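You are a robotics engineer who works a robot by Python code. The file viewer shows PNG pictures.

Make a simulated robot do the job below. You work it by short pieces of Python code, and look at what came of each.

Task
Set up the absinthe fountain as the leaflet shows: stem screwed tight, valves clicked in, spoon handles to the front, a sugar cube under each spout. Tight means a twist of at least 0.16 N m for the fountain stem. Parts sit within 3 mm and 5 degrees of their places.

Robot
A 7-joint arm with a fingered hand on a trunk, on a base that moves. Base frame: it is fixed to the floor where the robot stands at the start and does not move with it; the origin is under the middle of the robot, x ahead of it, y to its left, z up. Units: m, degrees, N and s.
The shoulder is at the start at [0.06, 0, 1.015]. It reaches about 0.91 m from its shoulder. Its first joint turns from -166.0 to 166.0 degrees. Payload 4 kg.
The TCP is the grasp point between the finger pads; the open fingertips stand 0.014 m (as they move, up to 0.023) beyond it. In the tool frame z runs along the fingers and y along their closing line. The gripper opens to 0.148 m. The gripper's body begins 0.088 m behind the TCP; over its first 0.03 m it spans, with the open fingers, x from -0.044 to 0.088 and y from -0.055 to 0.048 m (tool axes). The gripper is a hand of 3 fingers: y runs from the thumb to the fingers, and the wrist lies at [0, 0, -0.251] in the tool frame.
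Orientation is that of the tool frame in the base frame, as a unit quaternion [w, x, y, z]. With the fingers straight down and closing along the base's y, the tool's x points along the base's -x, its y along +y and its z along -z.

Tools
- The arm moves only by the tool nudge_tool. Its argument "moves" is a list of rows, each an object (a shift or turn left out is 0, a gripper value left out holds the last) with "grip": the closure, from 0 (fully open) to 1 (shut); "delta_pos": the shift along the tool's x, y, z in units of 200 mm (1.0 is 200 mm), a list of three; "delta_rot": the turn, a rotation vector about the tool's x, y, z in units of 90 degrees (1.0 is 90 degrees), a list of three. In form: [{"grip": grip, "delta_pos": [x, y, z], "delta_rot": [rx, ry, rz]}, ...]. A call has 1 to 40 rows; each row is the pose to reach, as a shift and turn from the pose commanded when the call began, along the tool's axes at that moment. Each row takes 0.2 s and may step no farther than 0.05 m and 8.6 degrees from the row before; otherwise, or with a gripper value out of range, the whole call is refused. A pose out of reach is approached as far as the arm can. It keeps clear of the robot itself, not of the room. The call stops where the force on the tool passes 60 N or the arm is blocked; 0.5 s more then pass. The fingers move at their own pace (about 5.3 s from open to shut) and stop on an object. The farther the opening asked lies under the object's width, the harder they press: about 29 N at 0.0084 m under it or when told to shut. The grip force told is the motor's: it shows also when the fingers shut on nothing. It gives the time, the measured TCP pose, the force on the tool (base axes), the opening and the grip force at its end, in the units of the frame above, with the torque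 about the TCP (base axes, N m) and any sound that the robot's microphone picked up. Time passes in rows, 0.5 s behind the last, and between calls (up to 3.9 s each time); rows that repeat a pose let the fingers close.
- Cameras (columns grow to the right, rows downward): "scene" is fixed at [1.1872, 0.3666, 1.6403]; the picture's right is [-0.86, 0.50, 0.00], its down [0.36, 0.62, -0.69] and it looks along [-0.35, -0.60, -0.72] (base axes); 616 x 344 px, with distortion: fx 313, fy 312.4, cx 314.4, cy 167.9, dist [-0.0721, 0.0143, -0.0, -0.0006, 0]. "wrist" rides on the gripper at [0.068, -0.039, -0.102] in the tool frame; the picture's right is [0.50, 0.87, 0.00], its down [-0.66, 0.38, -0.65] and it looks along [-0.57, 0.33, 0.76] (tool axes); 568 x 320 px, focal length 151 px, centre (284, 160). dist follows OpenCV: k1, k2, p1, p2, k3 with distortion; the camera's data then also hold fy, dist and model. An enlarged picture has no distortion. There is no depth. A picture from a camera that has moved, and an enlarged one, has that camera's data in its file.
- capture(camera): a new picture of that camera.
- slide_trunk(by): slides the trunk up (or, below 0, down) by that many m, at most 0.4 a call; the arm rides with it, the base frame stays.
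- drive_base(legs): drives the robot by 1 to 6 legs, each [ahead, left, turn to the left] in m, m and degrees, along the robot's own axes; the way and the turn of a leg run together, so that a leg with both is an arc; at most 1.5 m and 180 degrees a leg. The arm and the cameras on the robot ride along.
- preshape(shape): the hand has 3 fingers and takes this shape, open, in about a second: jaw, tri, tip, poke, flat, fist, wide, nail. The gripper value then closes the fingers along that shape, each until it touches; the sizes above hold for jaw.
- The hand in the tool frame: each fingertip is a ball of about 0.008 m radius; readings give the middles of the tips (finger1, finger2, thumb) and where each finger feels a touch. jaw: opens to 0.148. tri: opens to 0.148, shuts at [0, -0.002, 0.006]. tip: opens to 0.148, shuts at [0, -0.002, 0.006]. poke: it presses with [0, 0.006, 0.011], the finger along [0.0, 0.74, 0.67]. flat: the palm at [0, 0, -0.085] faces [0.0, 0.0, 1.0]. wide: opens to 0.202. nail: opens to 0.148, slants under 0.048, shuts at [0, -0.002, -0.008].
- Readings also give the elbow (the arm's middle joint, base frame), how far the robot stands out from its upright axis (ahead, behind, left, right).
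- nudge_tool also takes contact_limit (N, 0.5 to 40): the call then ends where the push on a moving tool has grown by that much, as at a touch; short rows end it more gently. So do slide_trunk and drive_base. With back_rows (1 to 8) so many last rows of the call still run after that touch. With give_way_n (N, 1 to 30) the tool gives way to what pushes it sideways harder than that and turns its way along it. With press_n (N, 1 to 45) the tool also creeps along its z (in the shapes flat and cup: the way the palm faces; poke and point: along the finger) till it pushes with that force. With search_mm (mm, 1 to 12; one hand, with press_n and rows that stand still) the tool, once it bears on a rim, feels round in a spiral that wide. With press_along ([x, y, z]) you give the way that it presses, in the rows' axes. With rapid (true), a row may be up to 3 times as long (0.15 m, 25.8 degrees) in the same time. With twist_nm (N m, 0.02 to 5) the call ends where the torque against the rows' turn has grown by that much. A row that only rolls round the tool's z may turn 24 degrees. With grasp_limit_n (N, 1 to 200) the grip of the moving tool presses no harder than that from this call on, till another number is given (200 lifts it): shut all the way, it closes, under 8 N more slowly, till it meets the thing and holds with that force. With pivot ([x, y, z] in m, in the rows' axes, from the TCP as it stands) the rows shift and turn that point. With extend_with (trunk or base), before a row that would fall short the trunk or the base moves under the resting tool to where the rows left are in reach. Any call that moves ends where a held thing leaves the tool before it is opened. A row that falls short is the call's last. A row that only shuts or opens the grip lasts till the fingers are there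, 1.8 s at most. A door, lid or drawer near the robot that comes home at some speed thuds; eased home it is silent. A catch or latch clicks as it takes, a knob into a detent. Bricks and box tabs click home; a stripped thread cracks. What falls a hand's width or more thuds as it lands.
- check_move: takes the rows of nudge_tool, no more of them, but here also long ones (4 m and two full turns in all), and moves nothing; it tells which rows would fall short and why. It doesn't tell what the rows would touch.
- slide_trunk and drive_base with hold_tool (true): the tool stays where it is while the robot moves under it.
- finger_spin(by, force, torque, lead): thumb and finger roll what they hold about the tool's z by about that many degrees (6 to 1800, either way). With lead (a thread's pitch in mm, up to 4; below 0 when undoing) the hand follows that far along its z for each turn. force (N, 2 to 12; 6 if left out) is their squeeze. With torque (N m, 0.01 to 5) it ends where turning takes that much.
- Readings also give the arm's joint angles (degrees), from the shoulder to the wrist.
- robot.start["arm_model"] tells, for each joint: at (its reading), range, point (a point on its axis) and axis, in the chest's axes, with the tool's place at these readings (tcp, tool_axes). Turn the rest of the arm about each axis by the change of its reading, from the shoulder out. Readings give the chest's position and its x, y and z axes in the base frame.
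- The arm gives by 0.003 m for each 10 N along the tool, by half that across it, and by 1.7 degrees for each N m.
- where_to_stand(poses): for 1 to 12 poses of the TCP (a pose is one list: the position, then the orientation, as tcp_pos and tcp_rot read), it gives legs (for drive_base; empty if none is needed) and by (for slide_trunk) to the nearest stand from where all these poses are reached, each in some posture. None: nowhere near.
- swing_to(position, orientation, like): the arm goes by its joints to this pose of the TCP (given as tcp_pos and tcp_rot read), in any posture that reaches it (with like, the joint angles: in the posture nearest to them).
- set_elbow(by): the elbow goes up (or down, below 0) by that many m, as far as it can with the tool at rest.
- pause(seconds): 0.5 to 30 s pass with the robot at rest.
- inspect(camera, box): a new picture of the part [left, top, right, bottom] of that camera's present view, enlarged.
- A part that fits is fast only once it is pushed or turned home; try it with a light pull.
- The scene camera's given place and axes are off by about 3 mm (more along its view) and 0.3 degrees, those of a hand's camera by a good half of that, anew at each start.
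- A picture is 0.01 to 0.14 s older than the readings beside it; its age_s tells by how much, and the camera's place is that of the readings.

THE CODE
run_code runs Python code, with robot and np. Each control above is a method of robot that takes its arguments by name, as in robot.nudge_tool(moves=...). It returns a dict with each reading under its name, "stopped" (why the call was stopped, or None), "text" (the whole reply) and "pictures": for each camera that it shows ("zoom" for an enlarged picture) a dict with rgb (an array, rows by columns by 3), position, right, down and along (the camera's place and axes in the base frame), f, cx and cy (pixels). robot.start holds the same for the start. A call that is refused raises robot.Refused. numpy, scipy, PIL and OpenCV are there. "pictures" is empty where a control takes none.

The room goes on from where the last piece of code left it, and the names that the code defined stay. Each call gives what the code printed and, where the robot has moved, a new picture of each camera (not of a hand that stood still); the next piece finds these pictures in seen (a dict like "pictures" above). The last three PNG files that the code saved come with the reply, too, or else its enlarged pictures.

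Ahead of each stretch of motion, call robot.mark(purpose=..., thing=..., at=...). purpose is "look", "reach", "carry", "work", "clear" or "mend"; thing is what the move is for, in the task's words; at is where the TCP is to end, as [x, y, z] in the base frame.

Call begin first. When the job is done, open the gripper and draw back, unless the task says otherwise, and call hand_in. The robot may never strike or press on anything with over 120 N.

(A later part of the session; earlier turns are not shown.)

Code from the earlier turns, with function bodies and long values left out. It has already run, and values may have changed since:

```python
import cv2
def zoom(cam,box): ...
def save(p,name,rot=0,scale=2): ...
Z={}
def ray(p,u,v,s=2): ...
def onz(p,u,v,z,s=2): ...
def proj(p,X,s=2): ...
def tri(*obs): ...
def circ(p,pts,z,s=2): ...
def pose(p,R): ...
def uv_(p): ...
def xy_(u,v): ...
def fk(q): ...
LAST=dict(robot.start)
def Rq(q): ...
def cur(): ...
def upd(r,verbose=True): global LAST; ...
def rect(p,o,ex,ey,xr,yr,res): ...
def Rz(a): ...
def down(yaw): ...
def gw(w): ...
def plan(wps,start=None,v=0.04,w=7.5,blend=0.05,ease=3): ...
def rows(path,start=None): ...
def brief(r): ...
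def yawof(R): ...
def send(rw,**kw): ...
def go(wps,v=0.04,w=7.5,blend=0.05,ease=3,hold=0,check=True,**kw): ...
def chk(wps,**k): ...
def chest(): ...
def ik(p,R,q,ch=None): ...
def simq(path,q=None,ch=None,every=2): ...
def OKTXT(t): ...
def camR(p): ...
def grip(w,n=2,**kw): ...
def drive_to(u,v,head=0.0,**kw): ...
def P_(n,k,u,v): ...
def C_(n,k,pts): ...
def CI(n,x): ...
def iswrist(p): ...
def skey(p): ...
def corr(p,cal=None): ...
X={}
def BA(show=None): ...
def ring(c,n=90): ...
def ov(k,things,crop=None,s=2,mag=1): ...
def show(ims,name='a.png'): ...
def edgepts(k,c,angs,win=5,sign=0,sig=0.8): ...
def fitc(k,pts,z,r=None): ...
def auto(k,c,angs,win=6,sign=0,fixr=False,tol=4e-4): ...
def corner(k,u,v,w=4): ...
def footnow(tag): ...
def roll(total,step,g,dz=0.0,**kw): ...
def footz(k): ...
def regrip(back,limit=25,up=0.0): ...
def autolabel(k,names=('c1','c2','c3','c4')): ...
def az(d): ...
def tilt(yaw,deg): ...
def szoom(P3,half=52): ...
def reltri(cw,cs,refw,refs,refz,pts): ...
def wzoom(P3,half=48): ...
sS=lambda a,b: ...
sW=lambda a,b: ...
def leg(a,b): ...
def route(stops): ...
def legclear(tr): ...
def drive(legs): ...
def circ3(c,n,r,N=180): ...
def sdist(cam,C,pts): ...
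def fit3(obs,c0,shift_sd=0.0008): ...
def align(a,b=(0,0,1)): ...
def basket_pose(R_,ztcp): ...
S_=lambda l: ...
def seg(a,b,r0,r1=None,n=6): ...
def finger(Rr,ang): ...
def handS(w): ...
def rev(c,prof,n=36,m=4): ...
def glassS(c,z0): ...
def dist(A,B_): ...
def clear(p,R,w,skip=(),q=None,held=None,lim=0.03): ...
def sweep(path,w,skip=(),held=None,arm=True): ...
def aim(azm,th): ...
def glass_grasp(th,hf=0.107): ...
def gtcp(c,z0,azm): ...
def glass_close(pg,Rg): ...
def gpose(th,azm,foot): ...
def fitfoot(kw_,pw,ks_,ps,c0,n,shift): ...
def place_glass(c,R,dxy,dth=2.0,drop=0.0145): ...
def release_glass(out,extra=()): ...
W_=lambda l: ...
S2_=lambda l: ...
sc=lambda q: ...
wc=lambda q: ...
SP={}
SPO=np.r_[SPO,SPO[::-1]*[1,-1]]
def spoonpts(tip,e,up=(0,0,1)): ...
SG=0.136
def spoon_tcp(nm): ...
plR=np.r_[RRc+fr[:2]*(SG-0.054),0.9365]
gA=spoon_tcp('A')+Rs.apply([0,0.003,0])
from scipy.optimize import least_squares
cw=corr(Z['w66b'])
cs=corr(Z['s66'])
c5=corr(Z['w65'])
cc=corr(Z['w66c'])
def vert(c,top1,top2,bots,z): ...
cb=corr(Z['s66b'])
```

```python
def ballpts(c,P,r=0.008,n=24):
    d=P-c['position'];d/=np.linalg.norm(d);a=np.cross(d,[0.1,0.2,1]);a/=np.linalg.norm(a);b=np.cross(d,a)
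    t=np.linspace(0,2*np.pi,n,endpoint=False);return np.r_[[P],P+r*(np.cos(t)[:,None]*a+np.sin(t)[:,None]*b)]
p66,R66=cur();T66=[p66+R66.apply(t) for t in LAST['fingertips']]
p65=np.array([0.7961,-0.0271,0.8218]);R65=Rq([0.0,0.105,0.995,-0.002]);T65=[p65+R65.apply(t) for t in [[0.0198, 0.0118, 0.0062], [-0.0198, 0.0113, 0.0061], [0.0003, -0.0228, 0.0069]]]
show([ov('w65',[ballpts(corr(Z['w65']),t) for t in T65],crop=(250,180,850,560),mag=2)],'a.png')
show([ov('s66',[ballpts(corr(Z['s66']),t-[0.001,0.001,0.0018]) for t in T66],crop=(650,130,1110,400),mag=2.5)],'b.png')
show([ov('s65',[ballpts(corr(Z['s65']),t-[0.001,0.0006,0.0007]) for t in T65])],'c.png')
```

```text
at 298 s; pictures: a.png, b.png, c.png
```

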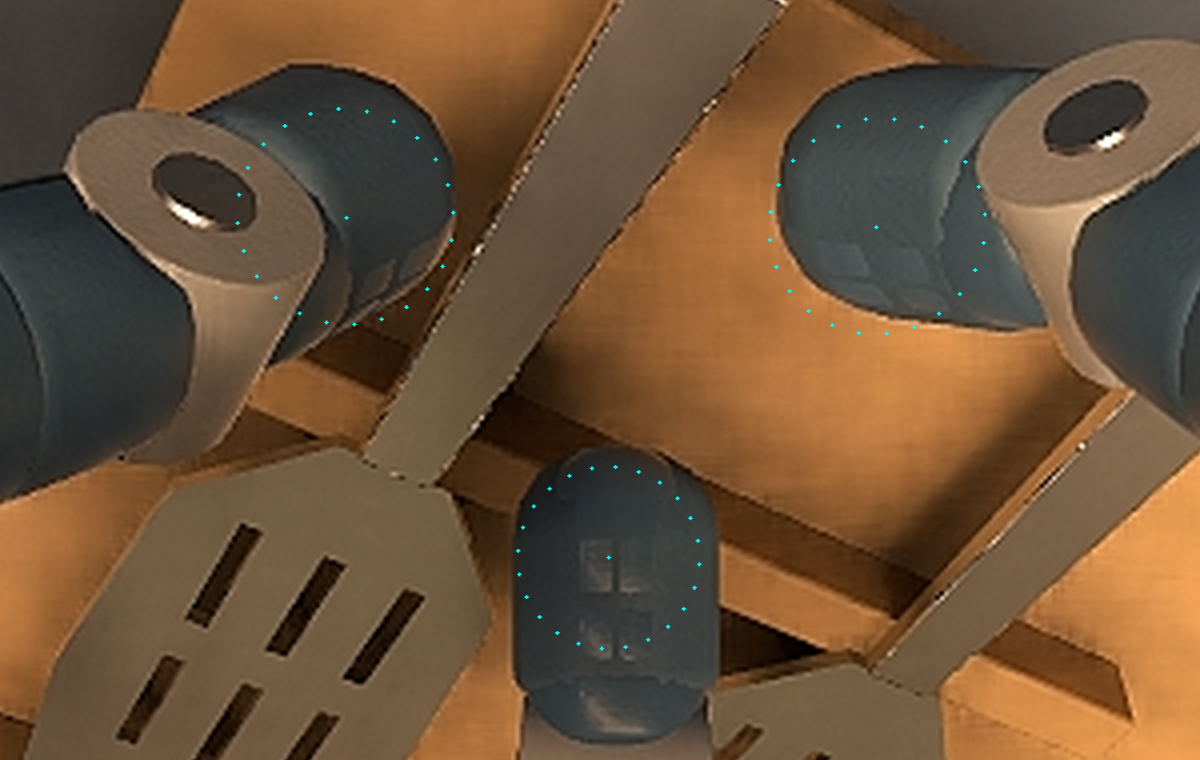

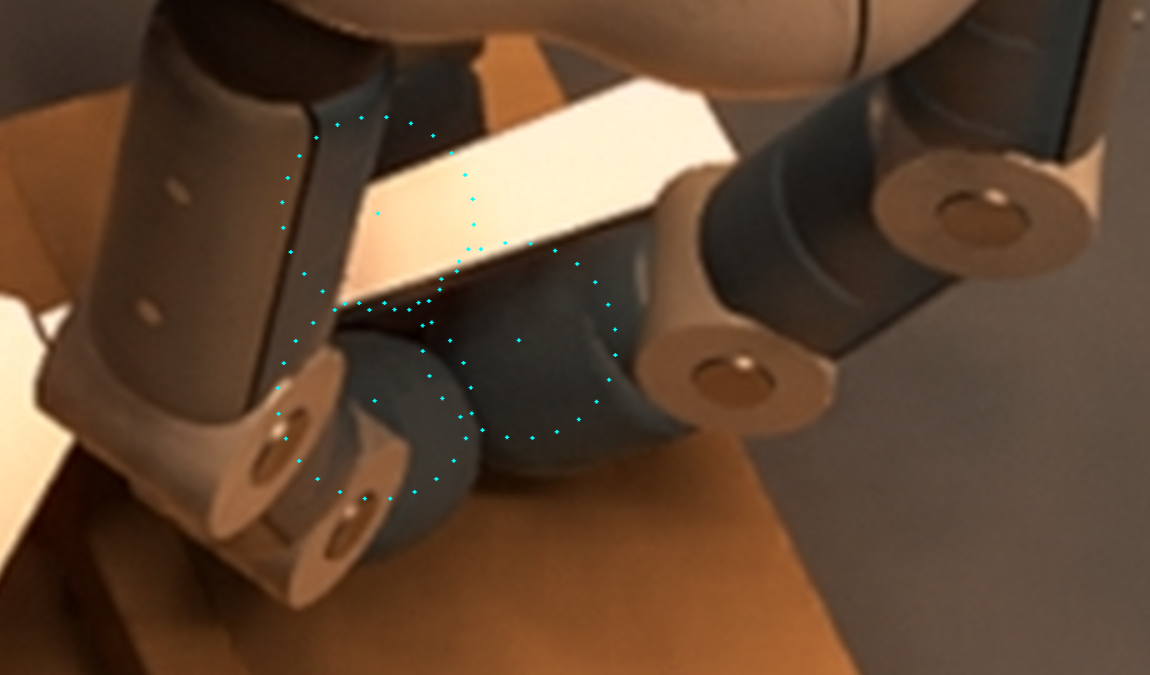

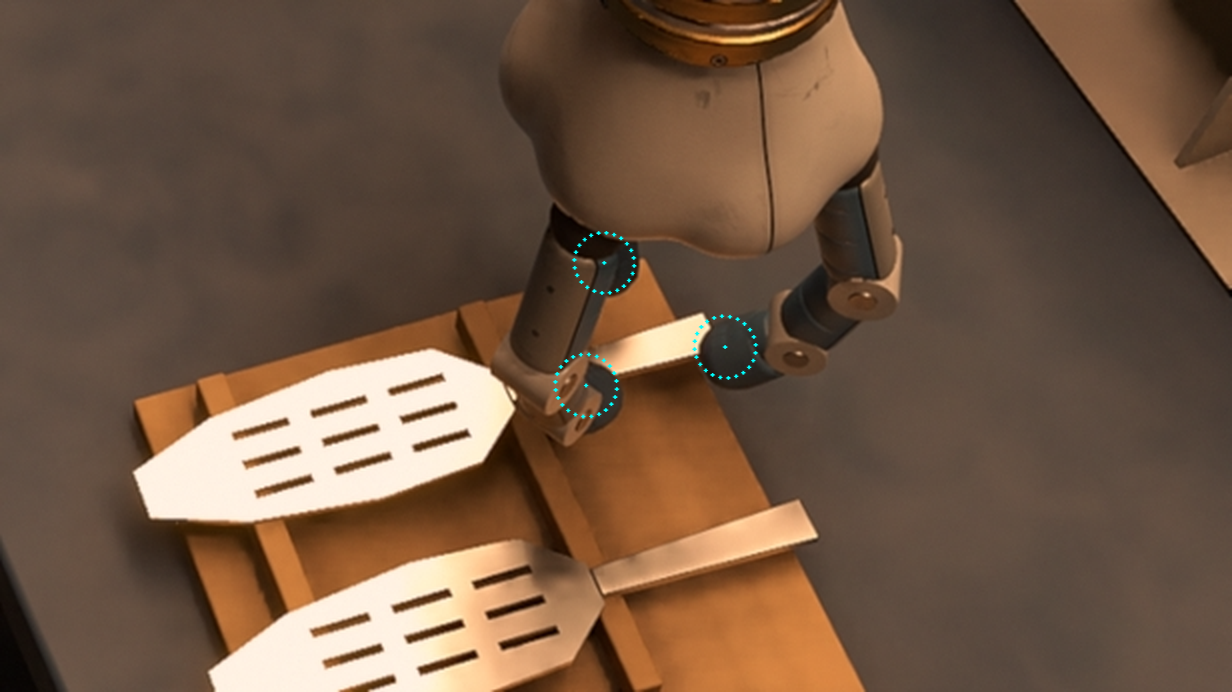

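```python
from scipy.ndimage import map_coordinates
eS=SP['B'][1];lS=np.cross([0,0,1],eS)
def prof(key,P0,dirv,span,zs):
    p=Z[key];c=corr(p);g=p['rgb'].astype(float).mean(2);out=[]
    for z in zs:
        P=P0+np.linspace(*span,15)[:,None]*dirv+[0,0,z];uv=proj(c,P,1);out.append(map_coordinates(g,[uv[:,1]-.5,uv[:,0]-.5],order=1).mean())
    return np.array(out)
P0=onz(cc,500,317,0.7885);zs=np.arange(-0.002,0.0121,0.00025)
pr=prof('w66c',P0,-lS,(-0.002,0.008),zs)
print([(round(z*1000,2),int(v)) for z,v in zip(zs,pr)])
# handle B lower edge meets the rail's top: profile of the handle's side
P1=onz(cc,790,443,0.8005);zs=np.arange(-0.005,0.0021,0.0002)
pr=prof('w66c',P1,eS,(0.002,0.008),zs)
print([(round(z*1000,2),int(v)) for z,v in zip(zs,pr)])
```

```text
[(np.float64(-2.0), 78), (np.float64(-1.75), 76), (np.float64(-1.5), 75), (np.float64(-1.25), 72), (np.float64(-1.0), 69), (np.float64(-0.75), 67), (np.float64(-0.5), 68), (np.float64(-0.25), 69), (np.float64(0.0), 58), (np.float64(0.25), 42), (np.float64(0.5), 45), (np.float64(0.75), 49), (np.float64(1.0), 48), (np.float64(1.25), 48), (np.float64(1.5), 49), (np.float64(1.75), 49), (np.float64(2.0), 48), (np.float64(2.25), 48), (np.float64(2.5), 49), (np.float64(2.75), 48), (np.float64(3.0), 48), (np.float64(3.25), 47), (np.float64(3.5), 47), (np.float64(3.75), 47), (np.float64(4.0), 47), (np.float64(4.25), 47), (np.float64(4.5), 47), (np.float64(4.75), 47), (np.float64(5.0), 47), (np.float64(5.25), 48), (np.float64(5.5), 48), (np.float64(5.75), 48), (np.float64(6.0), 48), (np.float64(6.25), 48), (np.float64(6.5), 49), (np.float64(6.75), 49), (np.float64(7.0), 49), (np.float64(7.25), 49), (np.float64(7.5), 49), (np.float64(7.75), 50), (np.float64(8.0), 50), (np.float64(8.25), 50), (np.float64(8.5), 53), (np.float64(8.75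), 63), (np.float64(9.0), 72), (np.float64(9.25), 81), (np.float64(9.5), 89), (np.float64(9.75), 97), (np.float64(10.0), 103), (np.float64(10.25), 103), (np.float64(10.5), 102), (np.float64(10.75), 102), (np.float64(11.0), 102), (np.float64(11.25), 103), (np.float64(11.5), 104), (np.float64(11.75), 105), (np.float64(12.0), 105)]
[(np.float64(-5.0), 63), (np.float64(-4.8), 64), (np.float64(-4.6), 65), (np.float64(-4.4), 67), (np.float64(-4.2), 68), (np.float64(-4.0), 69), (np.float64(-3.8), 70), (np.float64(-3.6), 72), (np.float64(-3.4), 73), (np.float64(-3.2), 74), (np.float64(-3.0), 73), (np.float64(-2.8), 76), (np.float64(-2.6), 86), (np.float64(-2.4), 88), (np.float64(-2.2), 86), (np.float64(-2.0), 85), (np.float64(-1.8), 86), (np.float64(-1.6), 87), (np.float64(-1.4), 87), (np.float64(-1.2), 86), (np.float64(-1.0), 86), (np.float64(-0.8), 88), (np.float64(-0.6), 86), (np.float64(-0.4), 74), (np.float64(-0.2), 61), (np.float64(-0.0), 73), (np.float64(0.2), 100), (np.float64(0.4), 101), (np.float64(0.6), 95), (np.float64(0.8), 95), (np.float64(1.0), 96), (np.float64(1.2), 97), (np.float64(1.4), 98), (np.float64(1.6), 97), (np.float64(1.8), 97), (np.float64(2.0), 97)]
at 298 s; pictures: none, as the robot has not moved
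```

```python
p,R=cur()
robot.mark(purpose='mend',thing='spoon',at=[float(x) for x in p+[0,0,0.003]])
rw=[dict(grip=gw(w),delta_pos=[0,0,-dz/0.2]) for w,dz in [(0.013,0.0006),(0.013,0.001),(0.017,0.0015),(0.020,0.002),(0.024,0.0026),(0.024,0.003)]]
r=send(rw)
Z['w67']=zoom('wrist',[204,110,364,235]);Z['s67']=szoom(gA+[0.05,0.0,0],40);Z['w67c']=zoom('wrist',[262,150,342,195])
show([ov('s67',[spoonpts(*SP['A']),spoonpts(*SP['B'])])],'a.png')
show([ov('w67',[spoonpts(*SP['A']),spoonpts(*SP['B'])])],'b.png')
```

```text
{'time_s': 300.1, 'tcp_pos': [0.798, -0.0295, 0.8059], 'force': [0.6, -0.1, 0.3], 'torque': [0.01, 0.01, -0.03], 'grip_width': 0.023, 'grip_force': 0.1, 'joint angles': [11.4, 68.7, 29.5, 71.5, 142.7, -48.8, 141.0]} STOP: None
  z axis [ 0.0024  0.0038 -1.    ] yaw -12.17 chest z 1.1534
   fingertips: [[0.017, 0.01, 0.006], [-0.0161, 0.01, 0.0057], [0.0002, -0.0193, 0.0059]]
   joints allow a turn about the tool's z of: [40.0, -320.0]
at 300 s; pictures: scene, wrist, a.png, b.png
```

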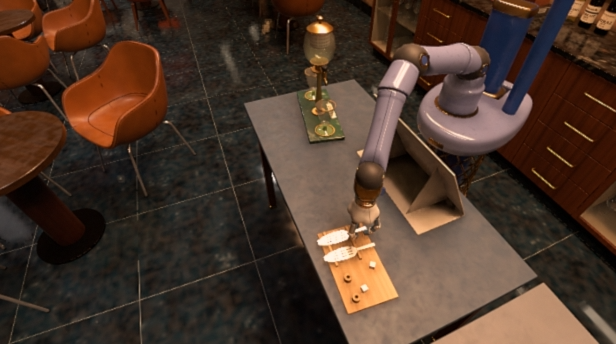

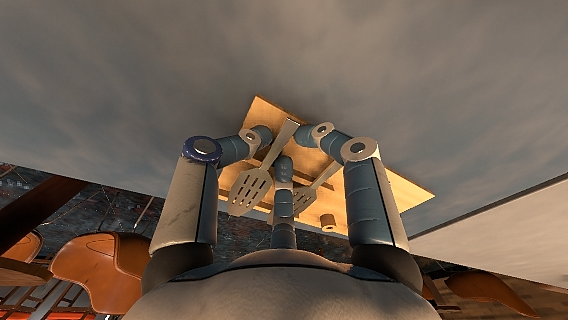

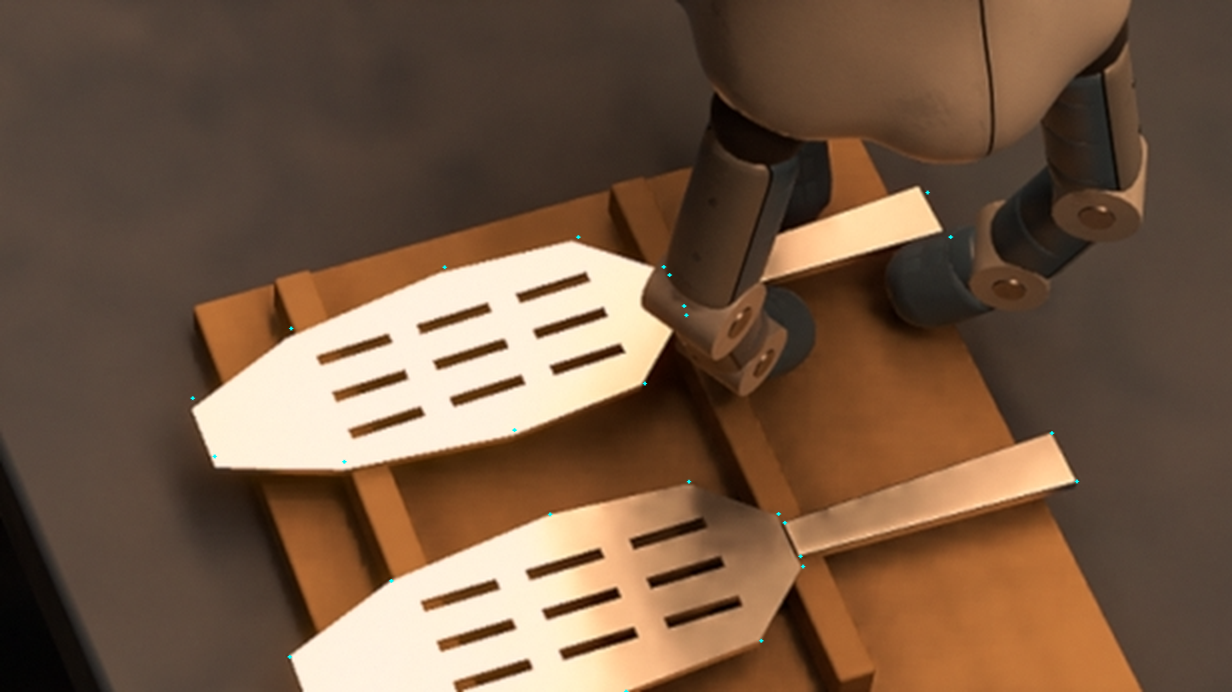

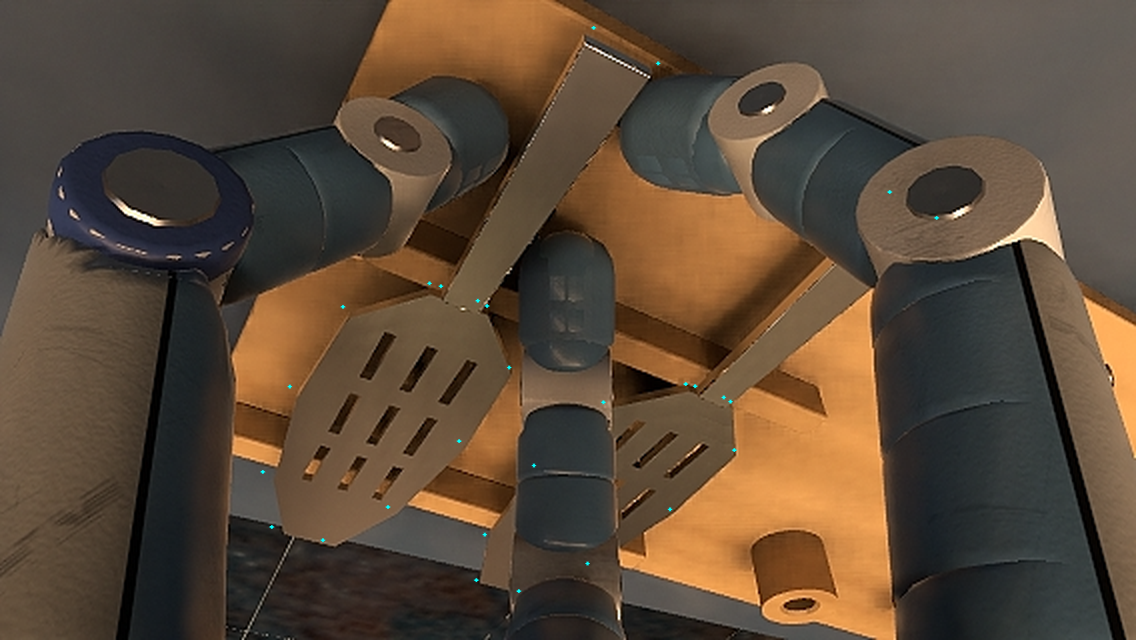

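```python
def match(k1,k2,u,v,h=30,s=2,rng=25):
    """(u,v) at 2x scale in k1 -> subpixel position in k2"""
    up=lambda k:cv2.resize(cv2.cvtColor(Z[k]['rgb'],cv2.COLOR_RGB2GRAY),None,fx=s,fy=s,interpolation=cv2.INTER_CUBIC).astype(np.float32)
    a,b=up(k1),up(k2);u=int(u);v=int(v)
    t=a[v-h:v+h,u-h:u+h];x0=max(0,u-h-rng);y0=max(0,v-h-rng);m=cv2.matchTemplate(b[y0:v+h+rng,x0:u+h+rng],t,cv2.TM_CCOEFF_NORMED)
    j,i=np.unravel_index(m.argmax(),m.shape);f=lambda l,c,r_:0.5*(l-r_)/(l-2*c+r_)
    return x0+i+f(*m[j,i-1:i+2])+h,y0+j+f(*m[j-1:j+2,i])+h,float(m.max())
obs=[]
for (u,v,z,h) in [(800,608,0.805,20),(700,470,0.7995,18),(722,420,0.800,16),(385,25,0.789,20)]:
    m=match('w66b','w67',u,v,h);print((u,v),m)
    if m[2]>0.9 and u>400: obs.append(('w',onz(cw,u,v,z),m[:2]))
for (u,v,z,h) in [(985,150,0.90,25),(760,120,0.89,25),(1090,80,0.90,25)]:
    m=match('s66','s67',u,v,h);print((u,v),m)
    if u==985: obs.append(('s',onz(cs,u,v,z),m[:2]))
res=least_squares(lambda d:np.concatenate([(proj(cw,P-d) if k=='w' else proj(cs,P+d))-m for k,P,m in obs]),np.zeros(3));print(res.x*1000,res.fun)
c7=corr(Z['s67'])
def fitspoon(c,pts,z=None,x0=None):
    """pts: {outline index: (u,v)}; returns tip, e (level spoon, top at z)"""
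    def mk(x): return np.array([x[0],x[1],z if z is not None else x[3]]),np.array([np.cos(x[2]),np.sin(x[2]),0])
    def f(x):
        S=spoonpts(*mk(x));return np.concatenate([proj(c,S[i])-uv for i,uv in pts.items()])
    r_=least_squares(f,x0[:3] if z is not None else x0);print('rms px',np.sqrt((r_.fun**2).mean()).round(2));return mk(r_.x)
tA=fitspoon(c7,{0:(192,409),13:(215,467),3:(573,240),10:(642,386),6:(918,186),7:(942,230)},0.7982,[0.93,-0.06,2.93]);print(tA,az(tA[1]))
w7=corr(Z['w67']);p,R=cur()
tw=fitspoon(w7,{0:(284,534),13:(335,545),3:(349,319),10:(512,375),6:(585,44),7:(650,78),5:(446,300),8:(483,313)},None,[0.93,-0.06,2.93,0.8]);print(tw,az(tw[1]))
print('grasp pt in tool',R.inv().apply(tw[0]+SG*tw[1]-p),R.inv().apply(tw[1]))
```

```text
(800, 608) (np.float64(799.961929500103), np.float64(599.9929916900583), 0.9888045191764832)
(700, 470) (np.float64(699.9492472484708), np.float64(461.94283463433385), 0.94786536693573)
(722, 420) (np.float64(722.2424278408289), np.float64(410.630484610796), 0.8744805455207825)
(385, 25) (np.float64(385.1156081557274), np.float64(24.416075617074966), 0.9949948787689209)
(985, 150) (np.float64(982.3153361976147), np.float64(142.98312403447926), 0.8759967088699341)
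(760, 120) (np.float64(757.3514553904533), np.float64(113.78522466123104), 0.9914586544036865)
(1090, 80) (np.float64(1094.0258246865124), np.float64(68.16670237481594), 0.9298259019851685)
[ 0.498  -0.3339  2.1264] [ 0.2457  0.078   1.0191 -0.4268  0.8907  0.3615]
rms px 0.87
(array([ 0.9303, -0.0577,  0.7982]), array([-0.9831,  0.1831,  0.    ])) 169.44919823055568
rms px 1.3
(array([ 0.9327, -0.0562,  0.7976]), array([-0.9823,  0.1871,  0.    ])) 169.21434597338006
grasp pt in tool [-0.0013 -0.0011  0.0083] [ 0.9997 -0.0242 -0.0017]
at 300 s; pictures: none, as the robot has not moved
```

```python
for w_ in (0.0195,0.016,0.0128):
    r=send([dict(grip=gw(w_))],grasp_limit_n=6)
    if r['grip_force']>3 : break
Z['w68']=zoom('wrist',[204,110,364,235]);Z['s68']=szoom(gA+[0.05,0.0,0],40)
show([ov('s68',[spoonpts(*tA)])],'a.png')
show([ov('w68',[spoonpts(*tw)])],'b.png')
```

```text
{'time_s': 300.8, 'tcp_pos': [0.798, -0.0296, 0.8058], 'force': [0.1, 0.6, -0.9], 'torque': [-0.02, 0.01, 0.03], 'grip_width': 0.0216, 'grip_force': 5.7, 'joint angles': [11.4, 68.7, 29.5, 71.5, 142.7, -48.8, 141.0]} STOP: None
  z axis [ 0.0024  0.0038 -1.    ] yaw -12.17 chest z 1.1534
   mean force: [-0.1, 0.3, -0.16]
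   fingertips: [[0.0119, 0.0077, 0.0046], [-0.0127, 0.008, 0.0045], [0.0002, -0.0165, 0.0047]]
   touch: [[0.0127, 0.0012, 0.0036], [-0.0123, 0.0006, 0.0043], [0.0, -0.0098, 0.0056]]
   joints allow a turn about the tool's z of: [40.0, -320.0]
at 301 s; pictures: scene, wrist, a.png, b.png
```

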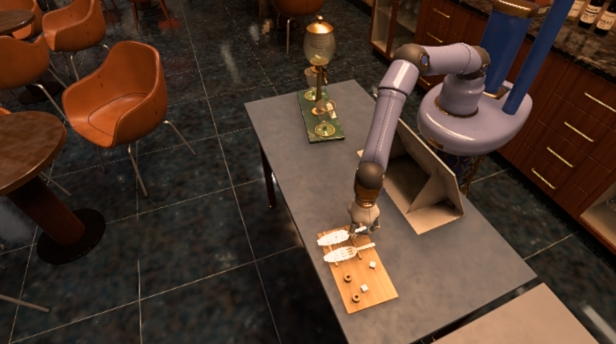

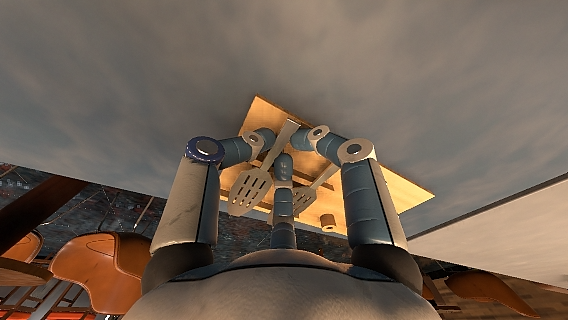

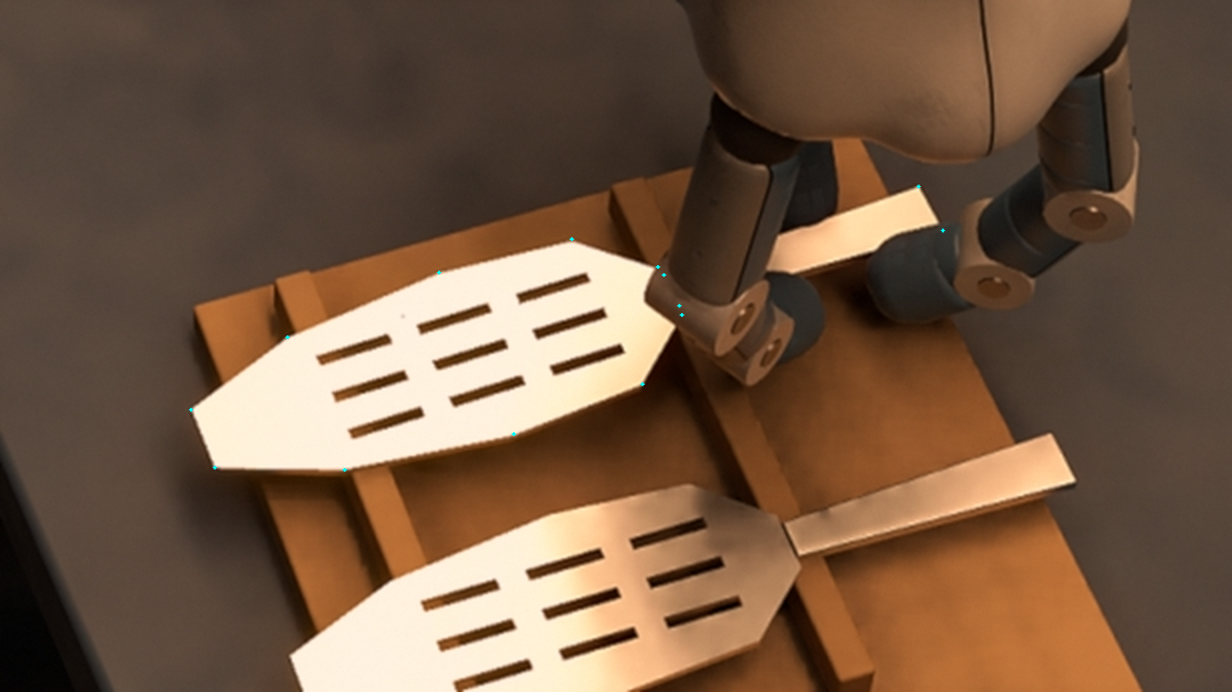

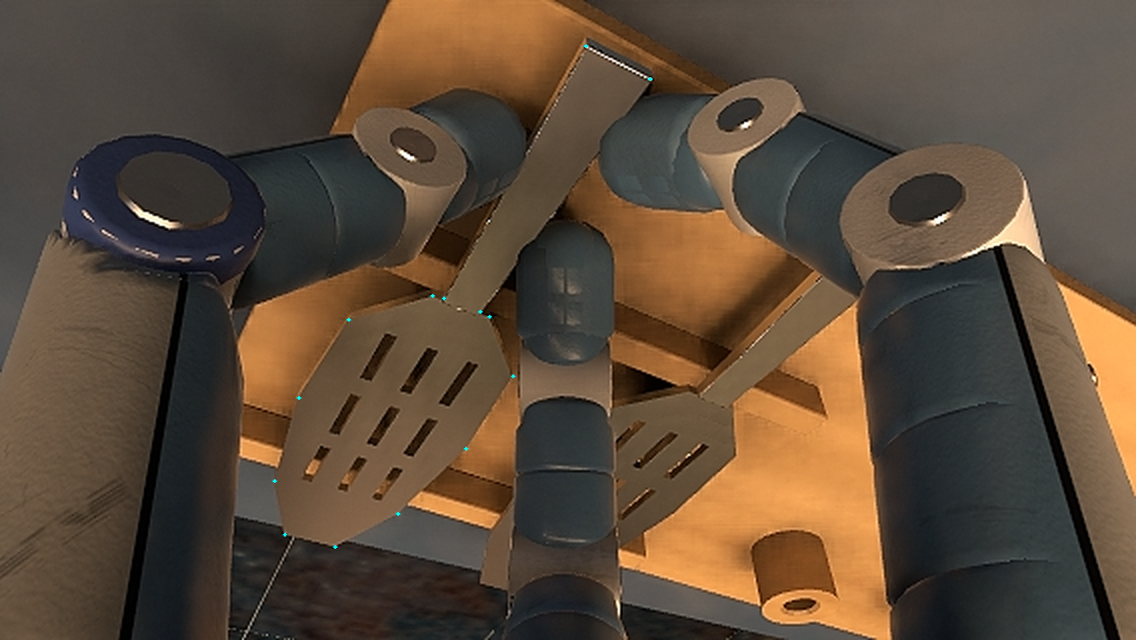

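```python
p,R=cur()
robot.mark(purpose='carry',thing='spoon',at=[float(x) for x in plR])
r=go([(p+[0,0,0.012],None,None)],v=0.005)
Z['w69']=zoom('wrist',[204,110,364,235]);Z['s69']=szoom(gA+[0.05,0.0,0],40)
d=cur()[0]-p
show([ov('s69',[spoonpts(*tA)+d])],'a.png')
show([ov('w69',[spoonpts(*tw)+d])],'b.png')
```

```text
{'time_s': 302.6, 'tcp_pos': [0.7984, -0.027, 0.8185], 'force': [-1.3, 0.8, 0.0], 'torque': [0.0, 0.0, -0.02], 'grip_width': 0.0197, 'grip_force': 0.0, 'joint angles': [11.7, 67.2, 30.0, 72.2, 143.1, -49.7, 141.0]} STOP: stopped in row 5: the held thing left the tool; the commanded pose is now the measured one
  z axis [ 0.0024  0.0038 -1.    ] yaw -12.17 chest z 1.1534
   fingertips: [[0.0139, 0.0082, 0.0052], [-0.0149, 0.0094, 0.0068], [-0.0001, -0.0173, 0.0063]]
   joints allow a turn about the tool's z of: [40.0, -320.0]
   stopped in row 5: the held thing left the tool; the commanded pose is now the measured one
at 303 s; pictures: scene, wrist, a.png, b.png
```

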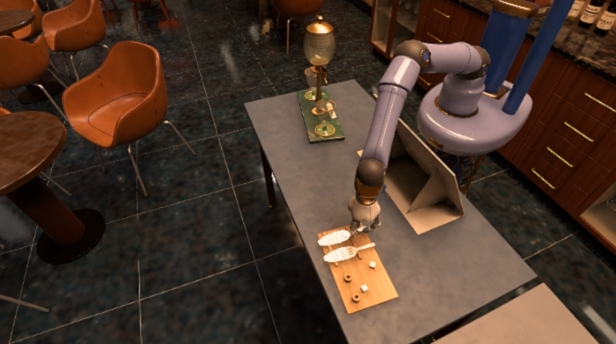

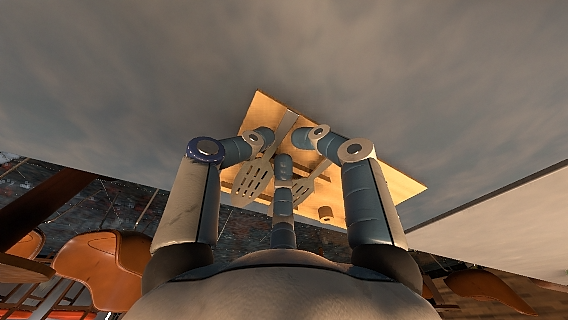

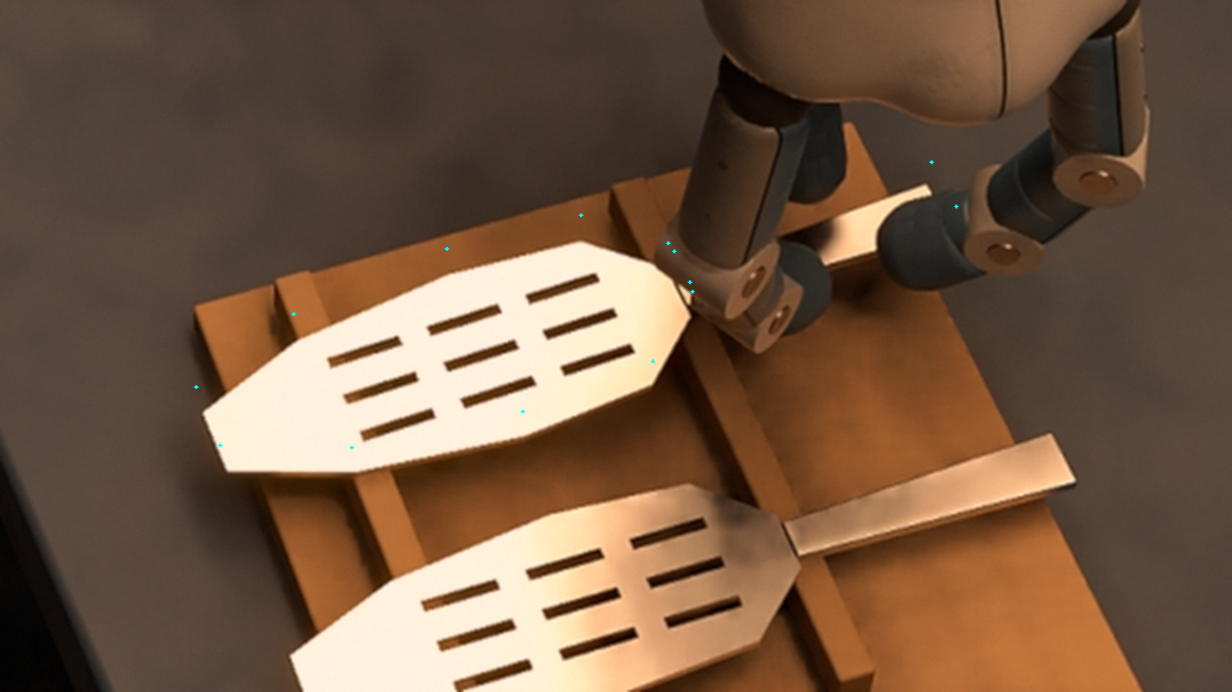

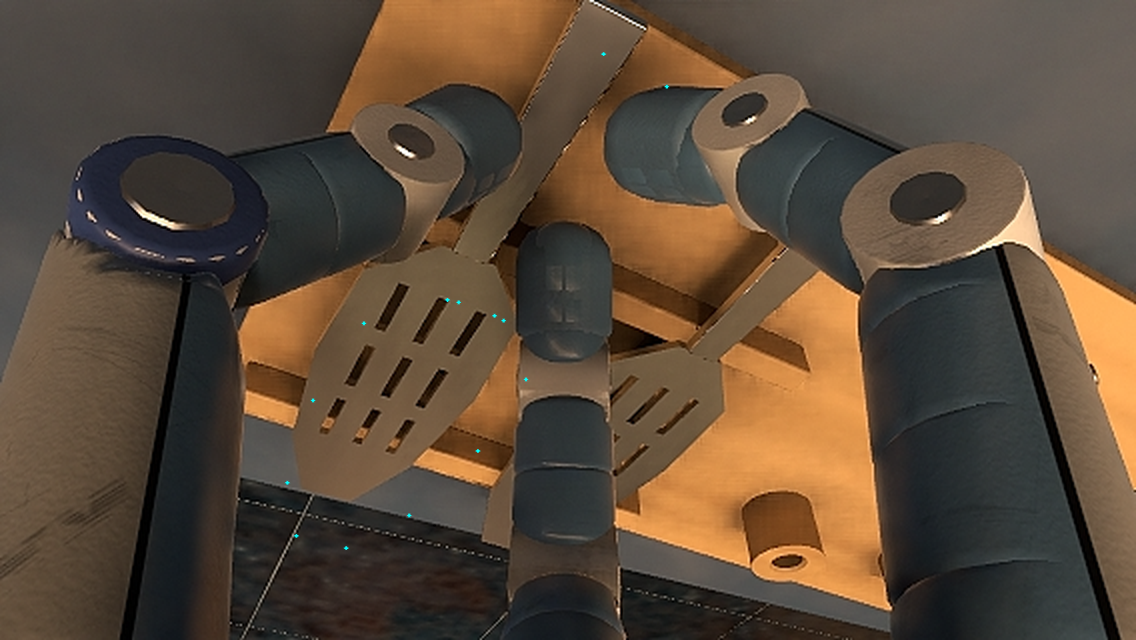

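```python
w7=corr(Z['w67']);s7=corr(Z['s67']);p67=np.array([0.798, -0.0295, 0.8059]);R67=cur()[1]
for nm,(uw,vw),(us,vs),zc in [('f1 distal',(762,99),(1008,289),0.81),('f1 mid',(946,192),(1096,216),0.83)]:
    mw=match('w67','w68',uw,vw,30,rng=35);ms=match('s67','s68',us,vs,22,rng=35);m9=match('w67','w69',uw,vw,30,rng=35)
    Pw=onz(w7,uw,vw,zc);Ps=onz(s7,us,vs,zc)
    r_=least_squares(lambda d:np.r_[proj(w7,Pw+d)-mw[:2],proj(s7,Ps+d)-ms[:2]],np.zeros(3));print(nm,np.round(mw,1),np.round(ms,1),np.round(m9,1),'tool shift mm',R67.inv().apply(r_.x)*1000,r_.fun)
for nm,(uw,vw) in [('th distal',(397,133)),('th mid',(160,187)),('f2 pad',(566,300)),('handle end',(590,50)),('slots',(400,400))]:
    print(nm,np.round(np.array(match('w67','w68',uw,vw,28,rng=20)[:2])-[uw,vw],1), np.round(np.array(match('w67','w69',uw,vw,28,rng=30)[:2])-[uw,vw],1) if nm[:2] in('th','f2') else '')
print('slots scene',match('s67','s68',480,350,60))
s9=corr(Z['s69']);tA2=fitspoon(s9,{0:(203,413),13:(227,470),3:(582,241),10:(653,385),6:(927,184),9:(690,315)},0.7982,[0.93,-0.06,2.93]);print(tA2,az(tA2[1]))
import importlib;print(importlib.util.find_spec('mujoco'))
```

```text
f1 distal [740.3 114.3   0.9] [992.3 287.    0.9] [744.1 109.9   0.8] tool shift mm [-3.209  -1.2841 -0.4834] [ 0.6996 -0.2347 -1.0451 -0.2462]
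f1 mid [927.7 198.1   1. ] [1087.   216.4    1. ] [927.6 197.8   1. ] tool shift mm [-1.8573 -0.8066  0.4235] [ 0.7426 -0.2809 -1.3925 -0.077 ]
th distal [15.4 10. ] [14.6  7.2]
th mid [12.   2.1] [27.7  8.1]
f2 pad [-0.8 -8.2] [ -2.7 -10.1]
handle end [0.6 2.3] 
slots [0.3 1.5] 
slots scene (np.float64(480.24132846295834), np.float64(350.2539118528366), 0.9960401058197021)
rms px 0.86
(array([ 0.9287, -0.0559,  0.7982]), array([-0.9845,  0.1755,  0.    ])) 169.8949568403974
at 303 s; pictures: none, as the robot has not moved
```

```python
def handshift(kw,ks,guess):
    """true displacement of the hand since state 67 (same zoom boxes, same orientation)"""
    obs=[]
    for (u,v,z,h) in [(800,600,0.805,20),(700,462,0.7995,18),(815,395,0.793,22)]:
        P=onz(w7,u,v,z);m=match('w67',kw,u,v,h,rng=int(12+np.abs(proj(w7,P-guess)-[u,v]).max()))
        if m[2]>0.85: obs.append(('w',P,m[:2]))
    for (u,v,z,h) in [(985,140,0.90,22),(745,95,0.89,25)]:
        P=onz(s7,u,v,z);m=match('s67',ks,u,v,h,rng=int(12+np.abs(proj(s7,P+guess)-[u,v]).max()))
        if m[2]>0.85: obs.append(('s',P,m[:2]))
    r_=least_squares(lambda d:np.concatenate([(proj(w7,P-d) if k=='w' else proj(s7,P+d))-m for k,P,m in obs]),np.zeros(3));print('shift mm',r_.x*1000,[o[0] for o in obs],np.round(r_.fun,1));return r_.x
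d=handshift('w69','s69',cur()[0]-p67)
p,R=cur();tgt=p-d+[0.0003,0.0003,-0.0009]
robot.mark(purpose='mend',thing='spoon',at=[float(x) for x in tgt])
r=go([(p+[0,0,-0.0002],None,gw(0.024)),(tgt+[0,0,0.008],None,gw(0.024)),(tgt,None,gw(0.024))],v=0.004,blend=0.003)
Z['w70']=zoom('wrist',[204,110,364,235]);Z['s70']=szoom(gA+[0.05,0.0,0],40)
d=handshift('w70','s70',np.zeros(3))
show([ov('s70',[spoonpts(*tA2)])],'a.png');show([ov('w70',[])],'b.png')
```

```text
shift mm [-0.1734  0.6462 13.1884] ['w', 'w', 's', 's'] [-0.3 -0.6  0.2  0.5  0.   0.  -0.1  0. ]
{'time_s': 304.1, 'tcp_pos': [0.7975, -0.0274, 0.8039], 'force': [-0.5, 0.0, 1.0], 'torque': [0.0, -0.02, -0.01], 'grip_width': 0.0243, 'grip_force': 0.0, 'joint angles': [11.4, 68.9, 29.5, 71.4, 142.6, -48.7, 141.0]} STOP: None
  z axis [ 0.0024  0.0038 -1.    ] yaw -12.06 chest z 1.1534
   fingertips: [[0.0167, 0.0105, 0.0065], [-0.017, 0.0098, 0.0069], [0.0009, -0.02, 0.0069]]
   touch: [-, [-0.0278, 0.013, 0.0064], -]
   joints allow a turn about the tool's z of: [40.0, -320.0]
shift mm [-0.2265  0.3096 -1.4245] ['w', 'w', 's', 's'] [-0.1  0.   0.  -0.   0.  -0.2 -0.   0.2]
at 304 s; pictures: scene, wrist, a.png, b.png
```

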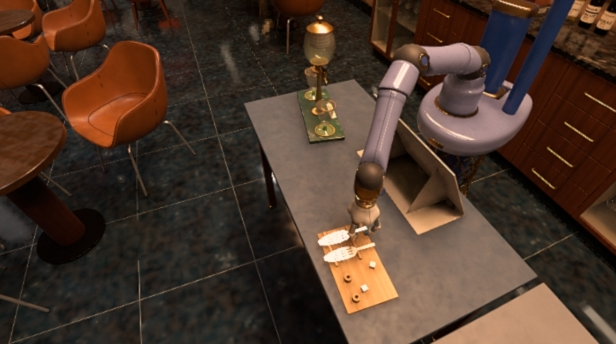

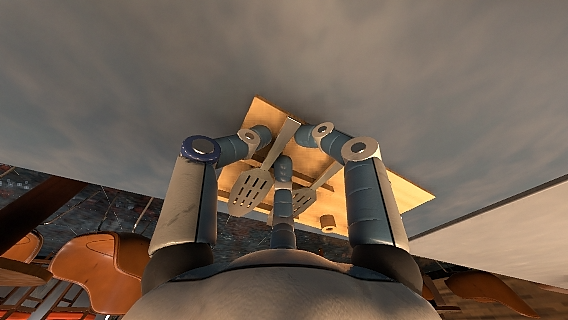

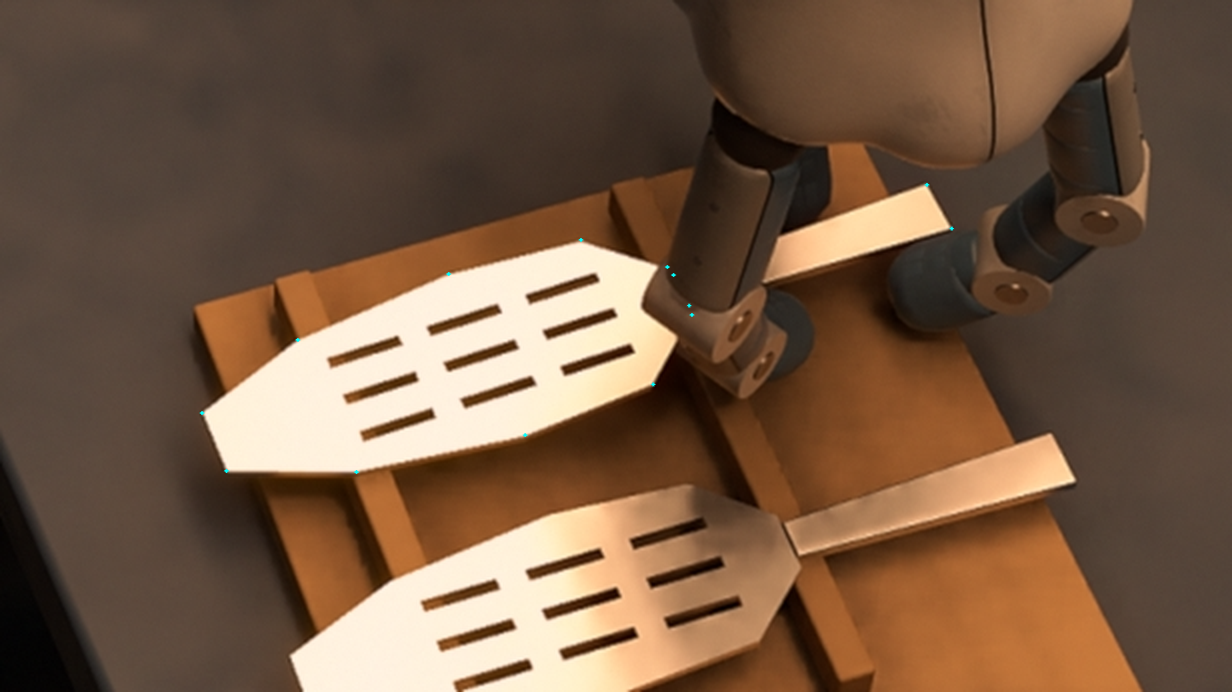

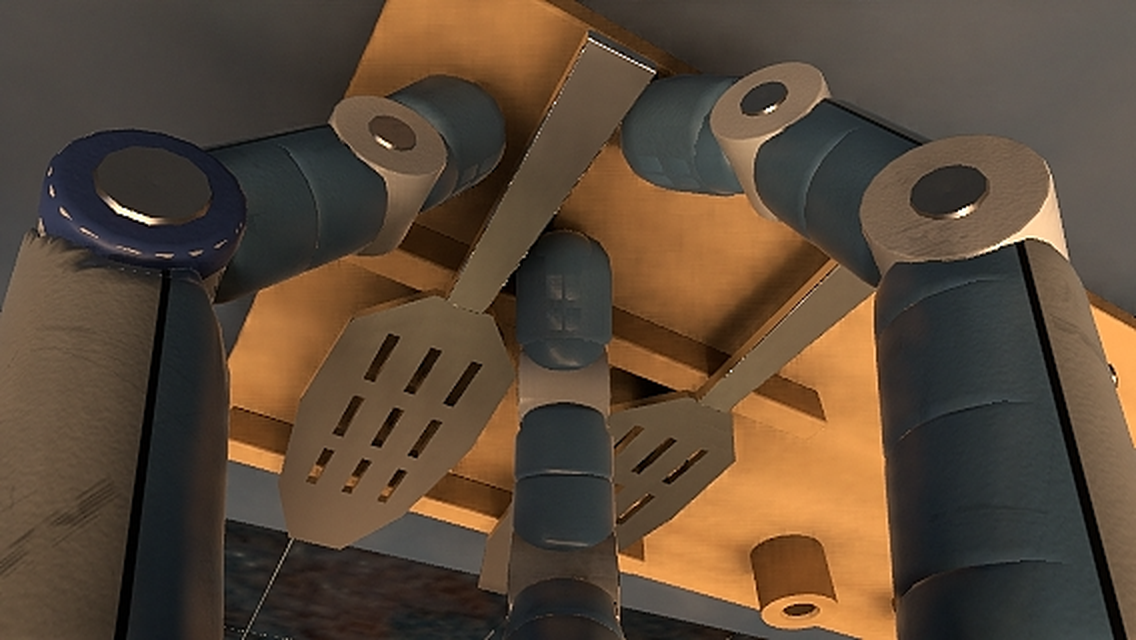

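```python
r=send([dict(grip=gw(0.024),delta_pos=[0,0,-0.0006/0.2])])
Z['w71']=zoom('wrist',[204,110,364,235]);Z['s71']=szoom(gA+[0.05,0.0,0],40)
d=handshift('w71','s71',np.zeros(3))
if -0.0011<d[2]<-0.0004:
    r=send([dict(grip=gw(0.017))],grasp_limit_n=6)
    Z['w72']=zoom('wrist',[204,110,364,235]);Z['s72']=szoom(gA+[0.05,0.0,0],40)
    d=handshift('w72','s72',np.zeros(3))
    for nm,(uw,vw) in [('handle end',(596,45)),('slots',(400,400))]: print(nm,np.round(np.array(match('w71','w72',uw,vw,26,rng=18)[:2])-[uw,vw],1))
    show([ov('s72',[spoonpts(*tA2)])],'a.png');show([ov('w72',[])],'b.png')
```

```text
{'time_s': 304.7, 'tcp_pos': [0.7986, -0.0276, 0.8052], 'force': [-0.5, -0.4, 0.6], 'torque': [-0.01, 0.0, 0.01], 'grip_width': 0.0248, 'grip_force': 0.0, 'joint angles': [11.4, 68.9, 29.5, 71.2, 142.7, -48.9, 140.9]} STOP: None
  z axis [ 0.0024  0.0038 -1.    ] yaw -12.17 chest z 1.1534
   fingertips: [[0.0167, 0.0105, 0.0065], [-0.017, 0.0098, 0.0069], [0.0009, -0.02, 0.0069]]
   touch: [-, [-0.0277, 0.0118, 0.0067], -]
   joints allow a turn about the tool's z of: [40.0, -320.0]
shift mm [ 0.5723 -0.0946 -0.5745] ['w', 'w', 'w', 's', 's'] [-0.3  0.1  1.6 -1.2 -0.1  0.7 -0.1 -0.1  1.   0.5]
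{'time_s': 305.8, 'tcp_pos': [0.7988, -0.0276, 0.8051], 'force': [0.3, -0.1, 0.0], 'torque': [0.0, -0.02, 0.0], 'grip_width': 0.0212, 'grip_force': 5.8, 'joint angles': [11.4, 68.9, 29.5, 71.2, 142.7, -48.9, 140.9]} STOP: None
  z axis [ 0.0024  0.0038 -1.    ] yaw -12.17 chest z 1.1534
   mean force: [-0.31, -0.3, 0.09]
   fingertips: [[0.0099, 0.0062, 0.0033], [-0.011, 0.0069, 0.0037], [0.0003, -0.0162, 0.0052]]
   touch: [[0.011, 0.0004, 0.004], [-0.0108, 0.0001, 0.0043], [0.0001, -0.0096, 0.0052]]
   joints allow a turn about the tool's z of: [40.0, -320.0]
shift mm [ 0.7612 -0.2128 -0.5763] ['w', 'w', 'w', 's', 's'] [-0.2 -0.2 -0.7  0.4  0.3 -0.  -0.2  0.2 -0.2 -0.4]
handle end [-3.  -2.1]
slots [-0.2 -0.7]
at 306 s; pictures: scene, wrist, a.png, b.png
```

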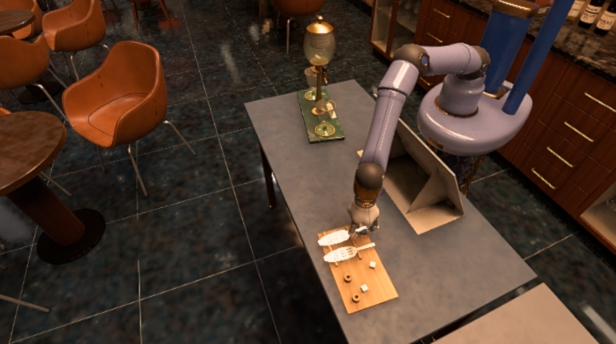

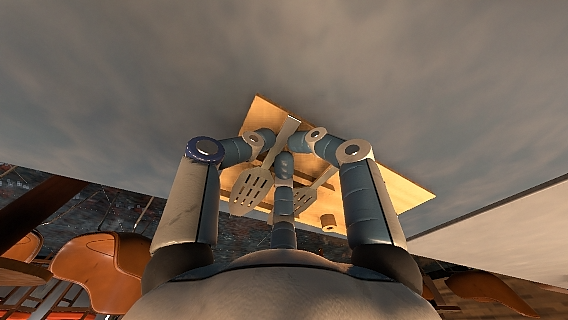

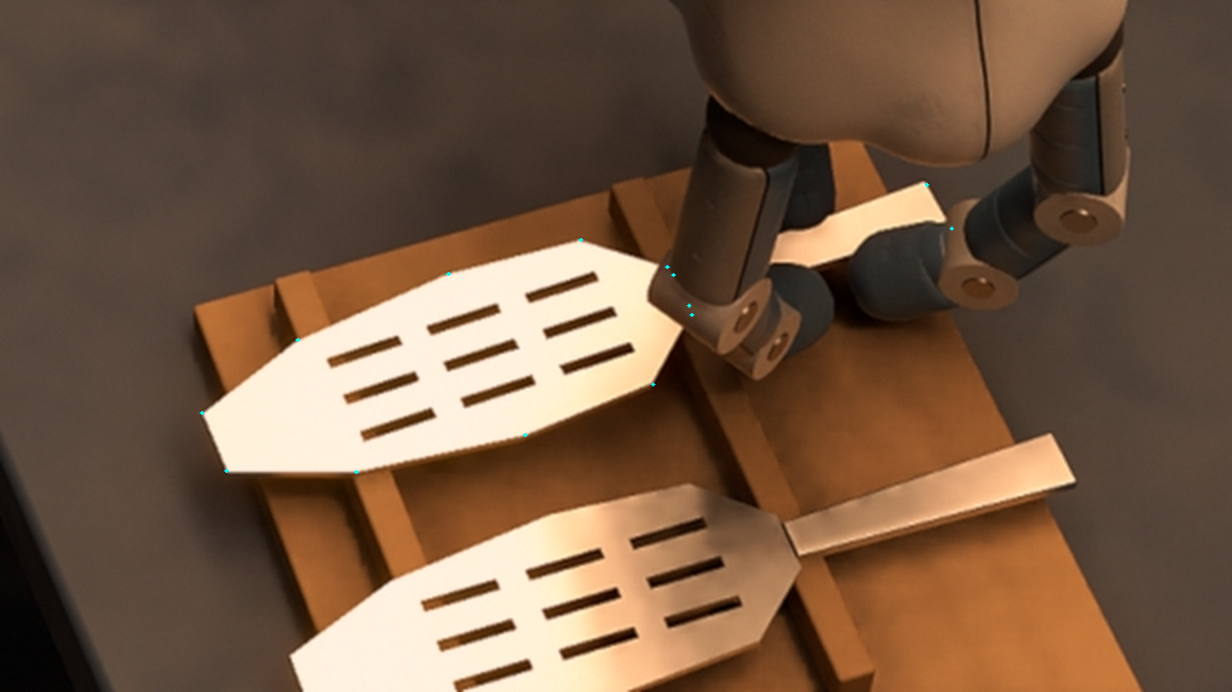

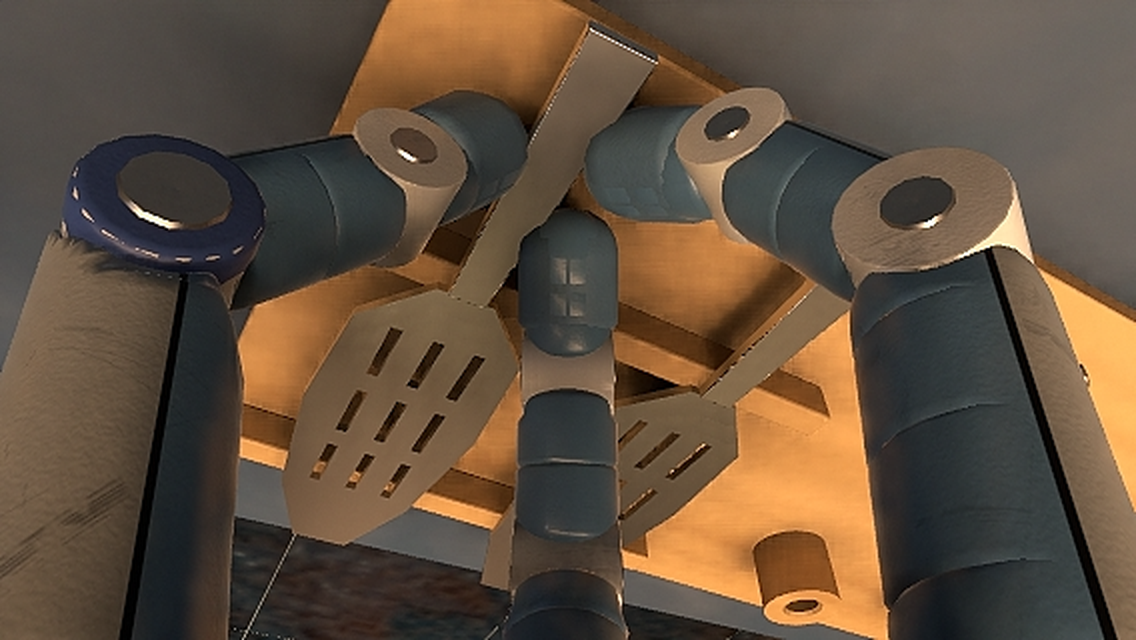

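```python
r0=robot.capture(camera='wrist');print(r0['text'])
Z['w73']=zoom('wrist',[204,110,364,235]);Z['s73']=szoom(gA+[0.05,0.0,0],40)
for nm,(uw,vw) in [('handle end',(600,45)),('slots',(400,400)),('f1',(727,123)),('th',(413,145)),('f2',(568,285))]: print(nm,np.round(np.array(match('w72','w73',uw,vw,26,rng=18)[:2])-[uw,vw],1))
Z['w73c']=zoom('wrist',[248,112,320,168])
show([ov('w73c',[])],'a.png')
```

```text
taken
handle end [ 0. -0.]
slots [-0. -0.]
f1 [-0. -0.]
th [ 0. -0.]
f2 [-0.  0.]
at 306 s; pictures: a.png
```

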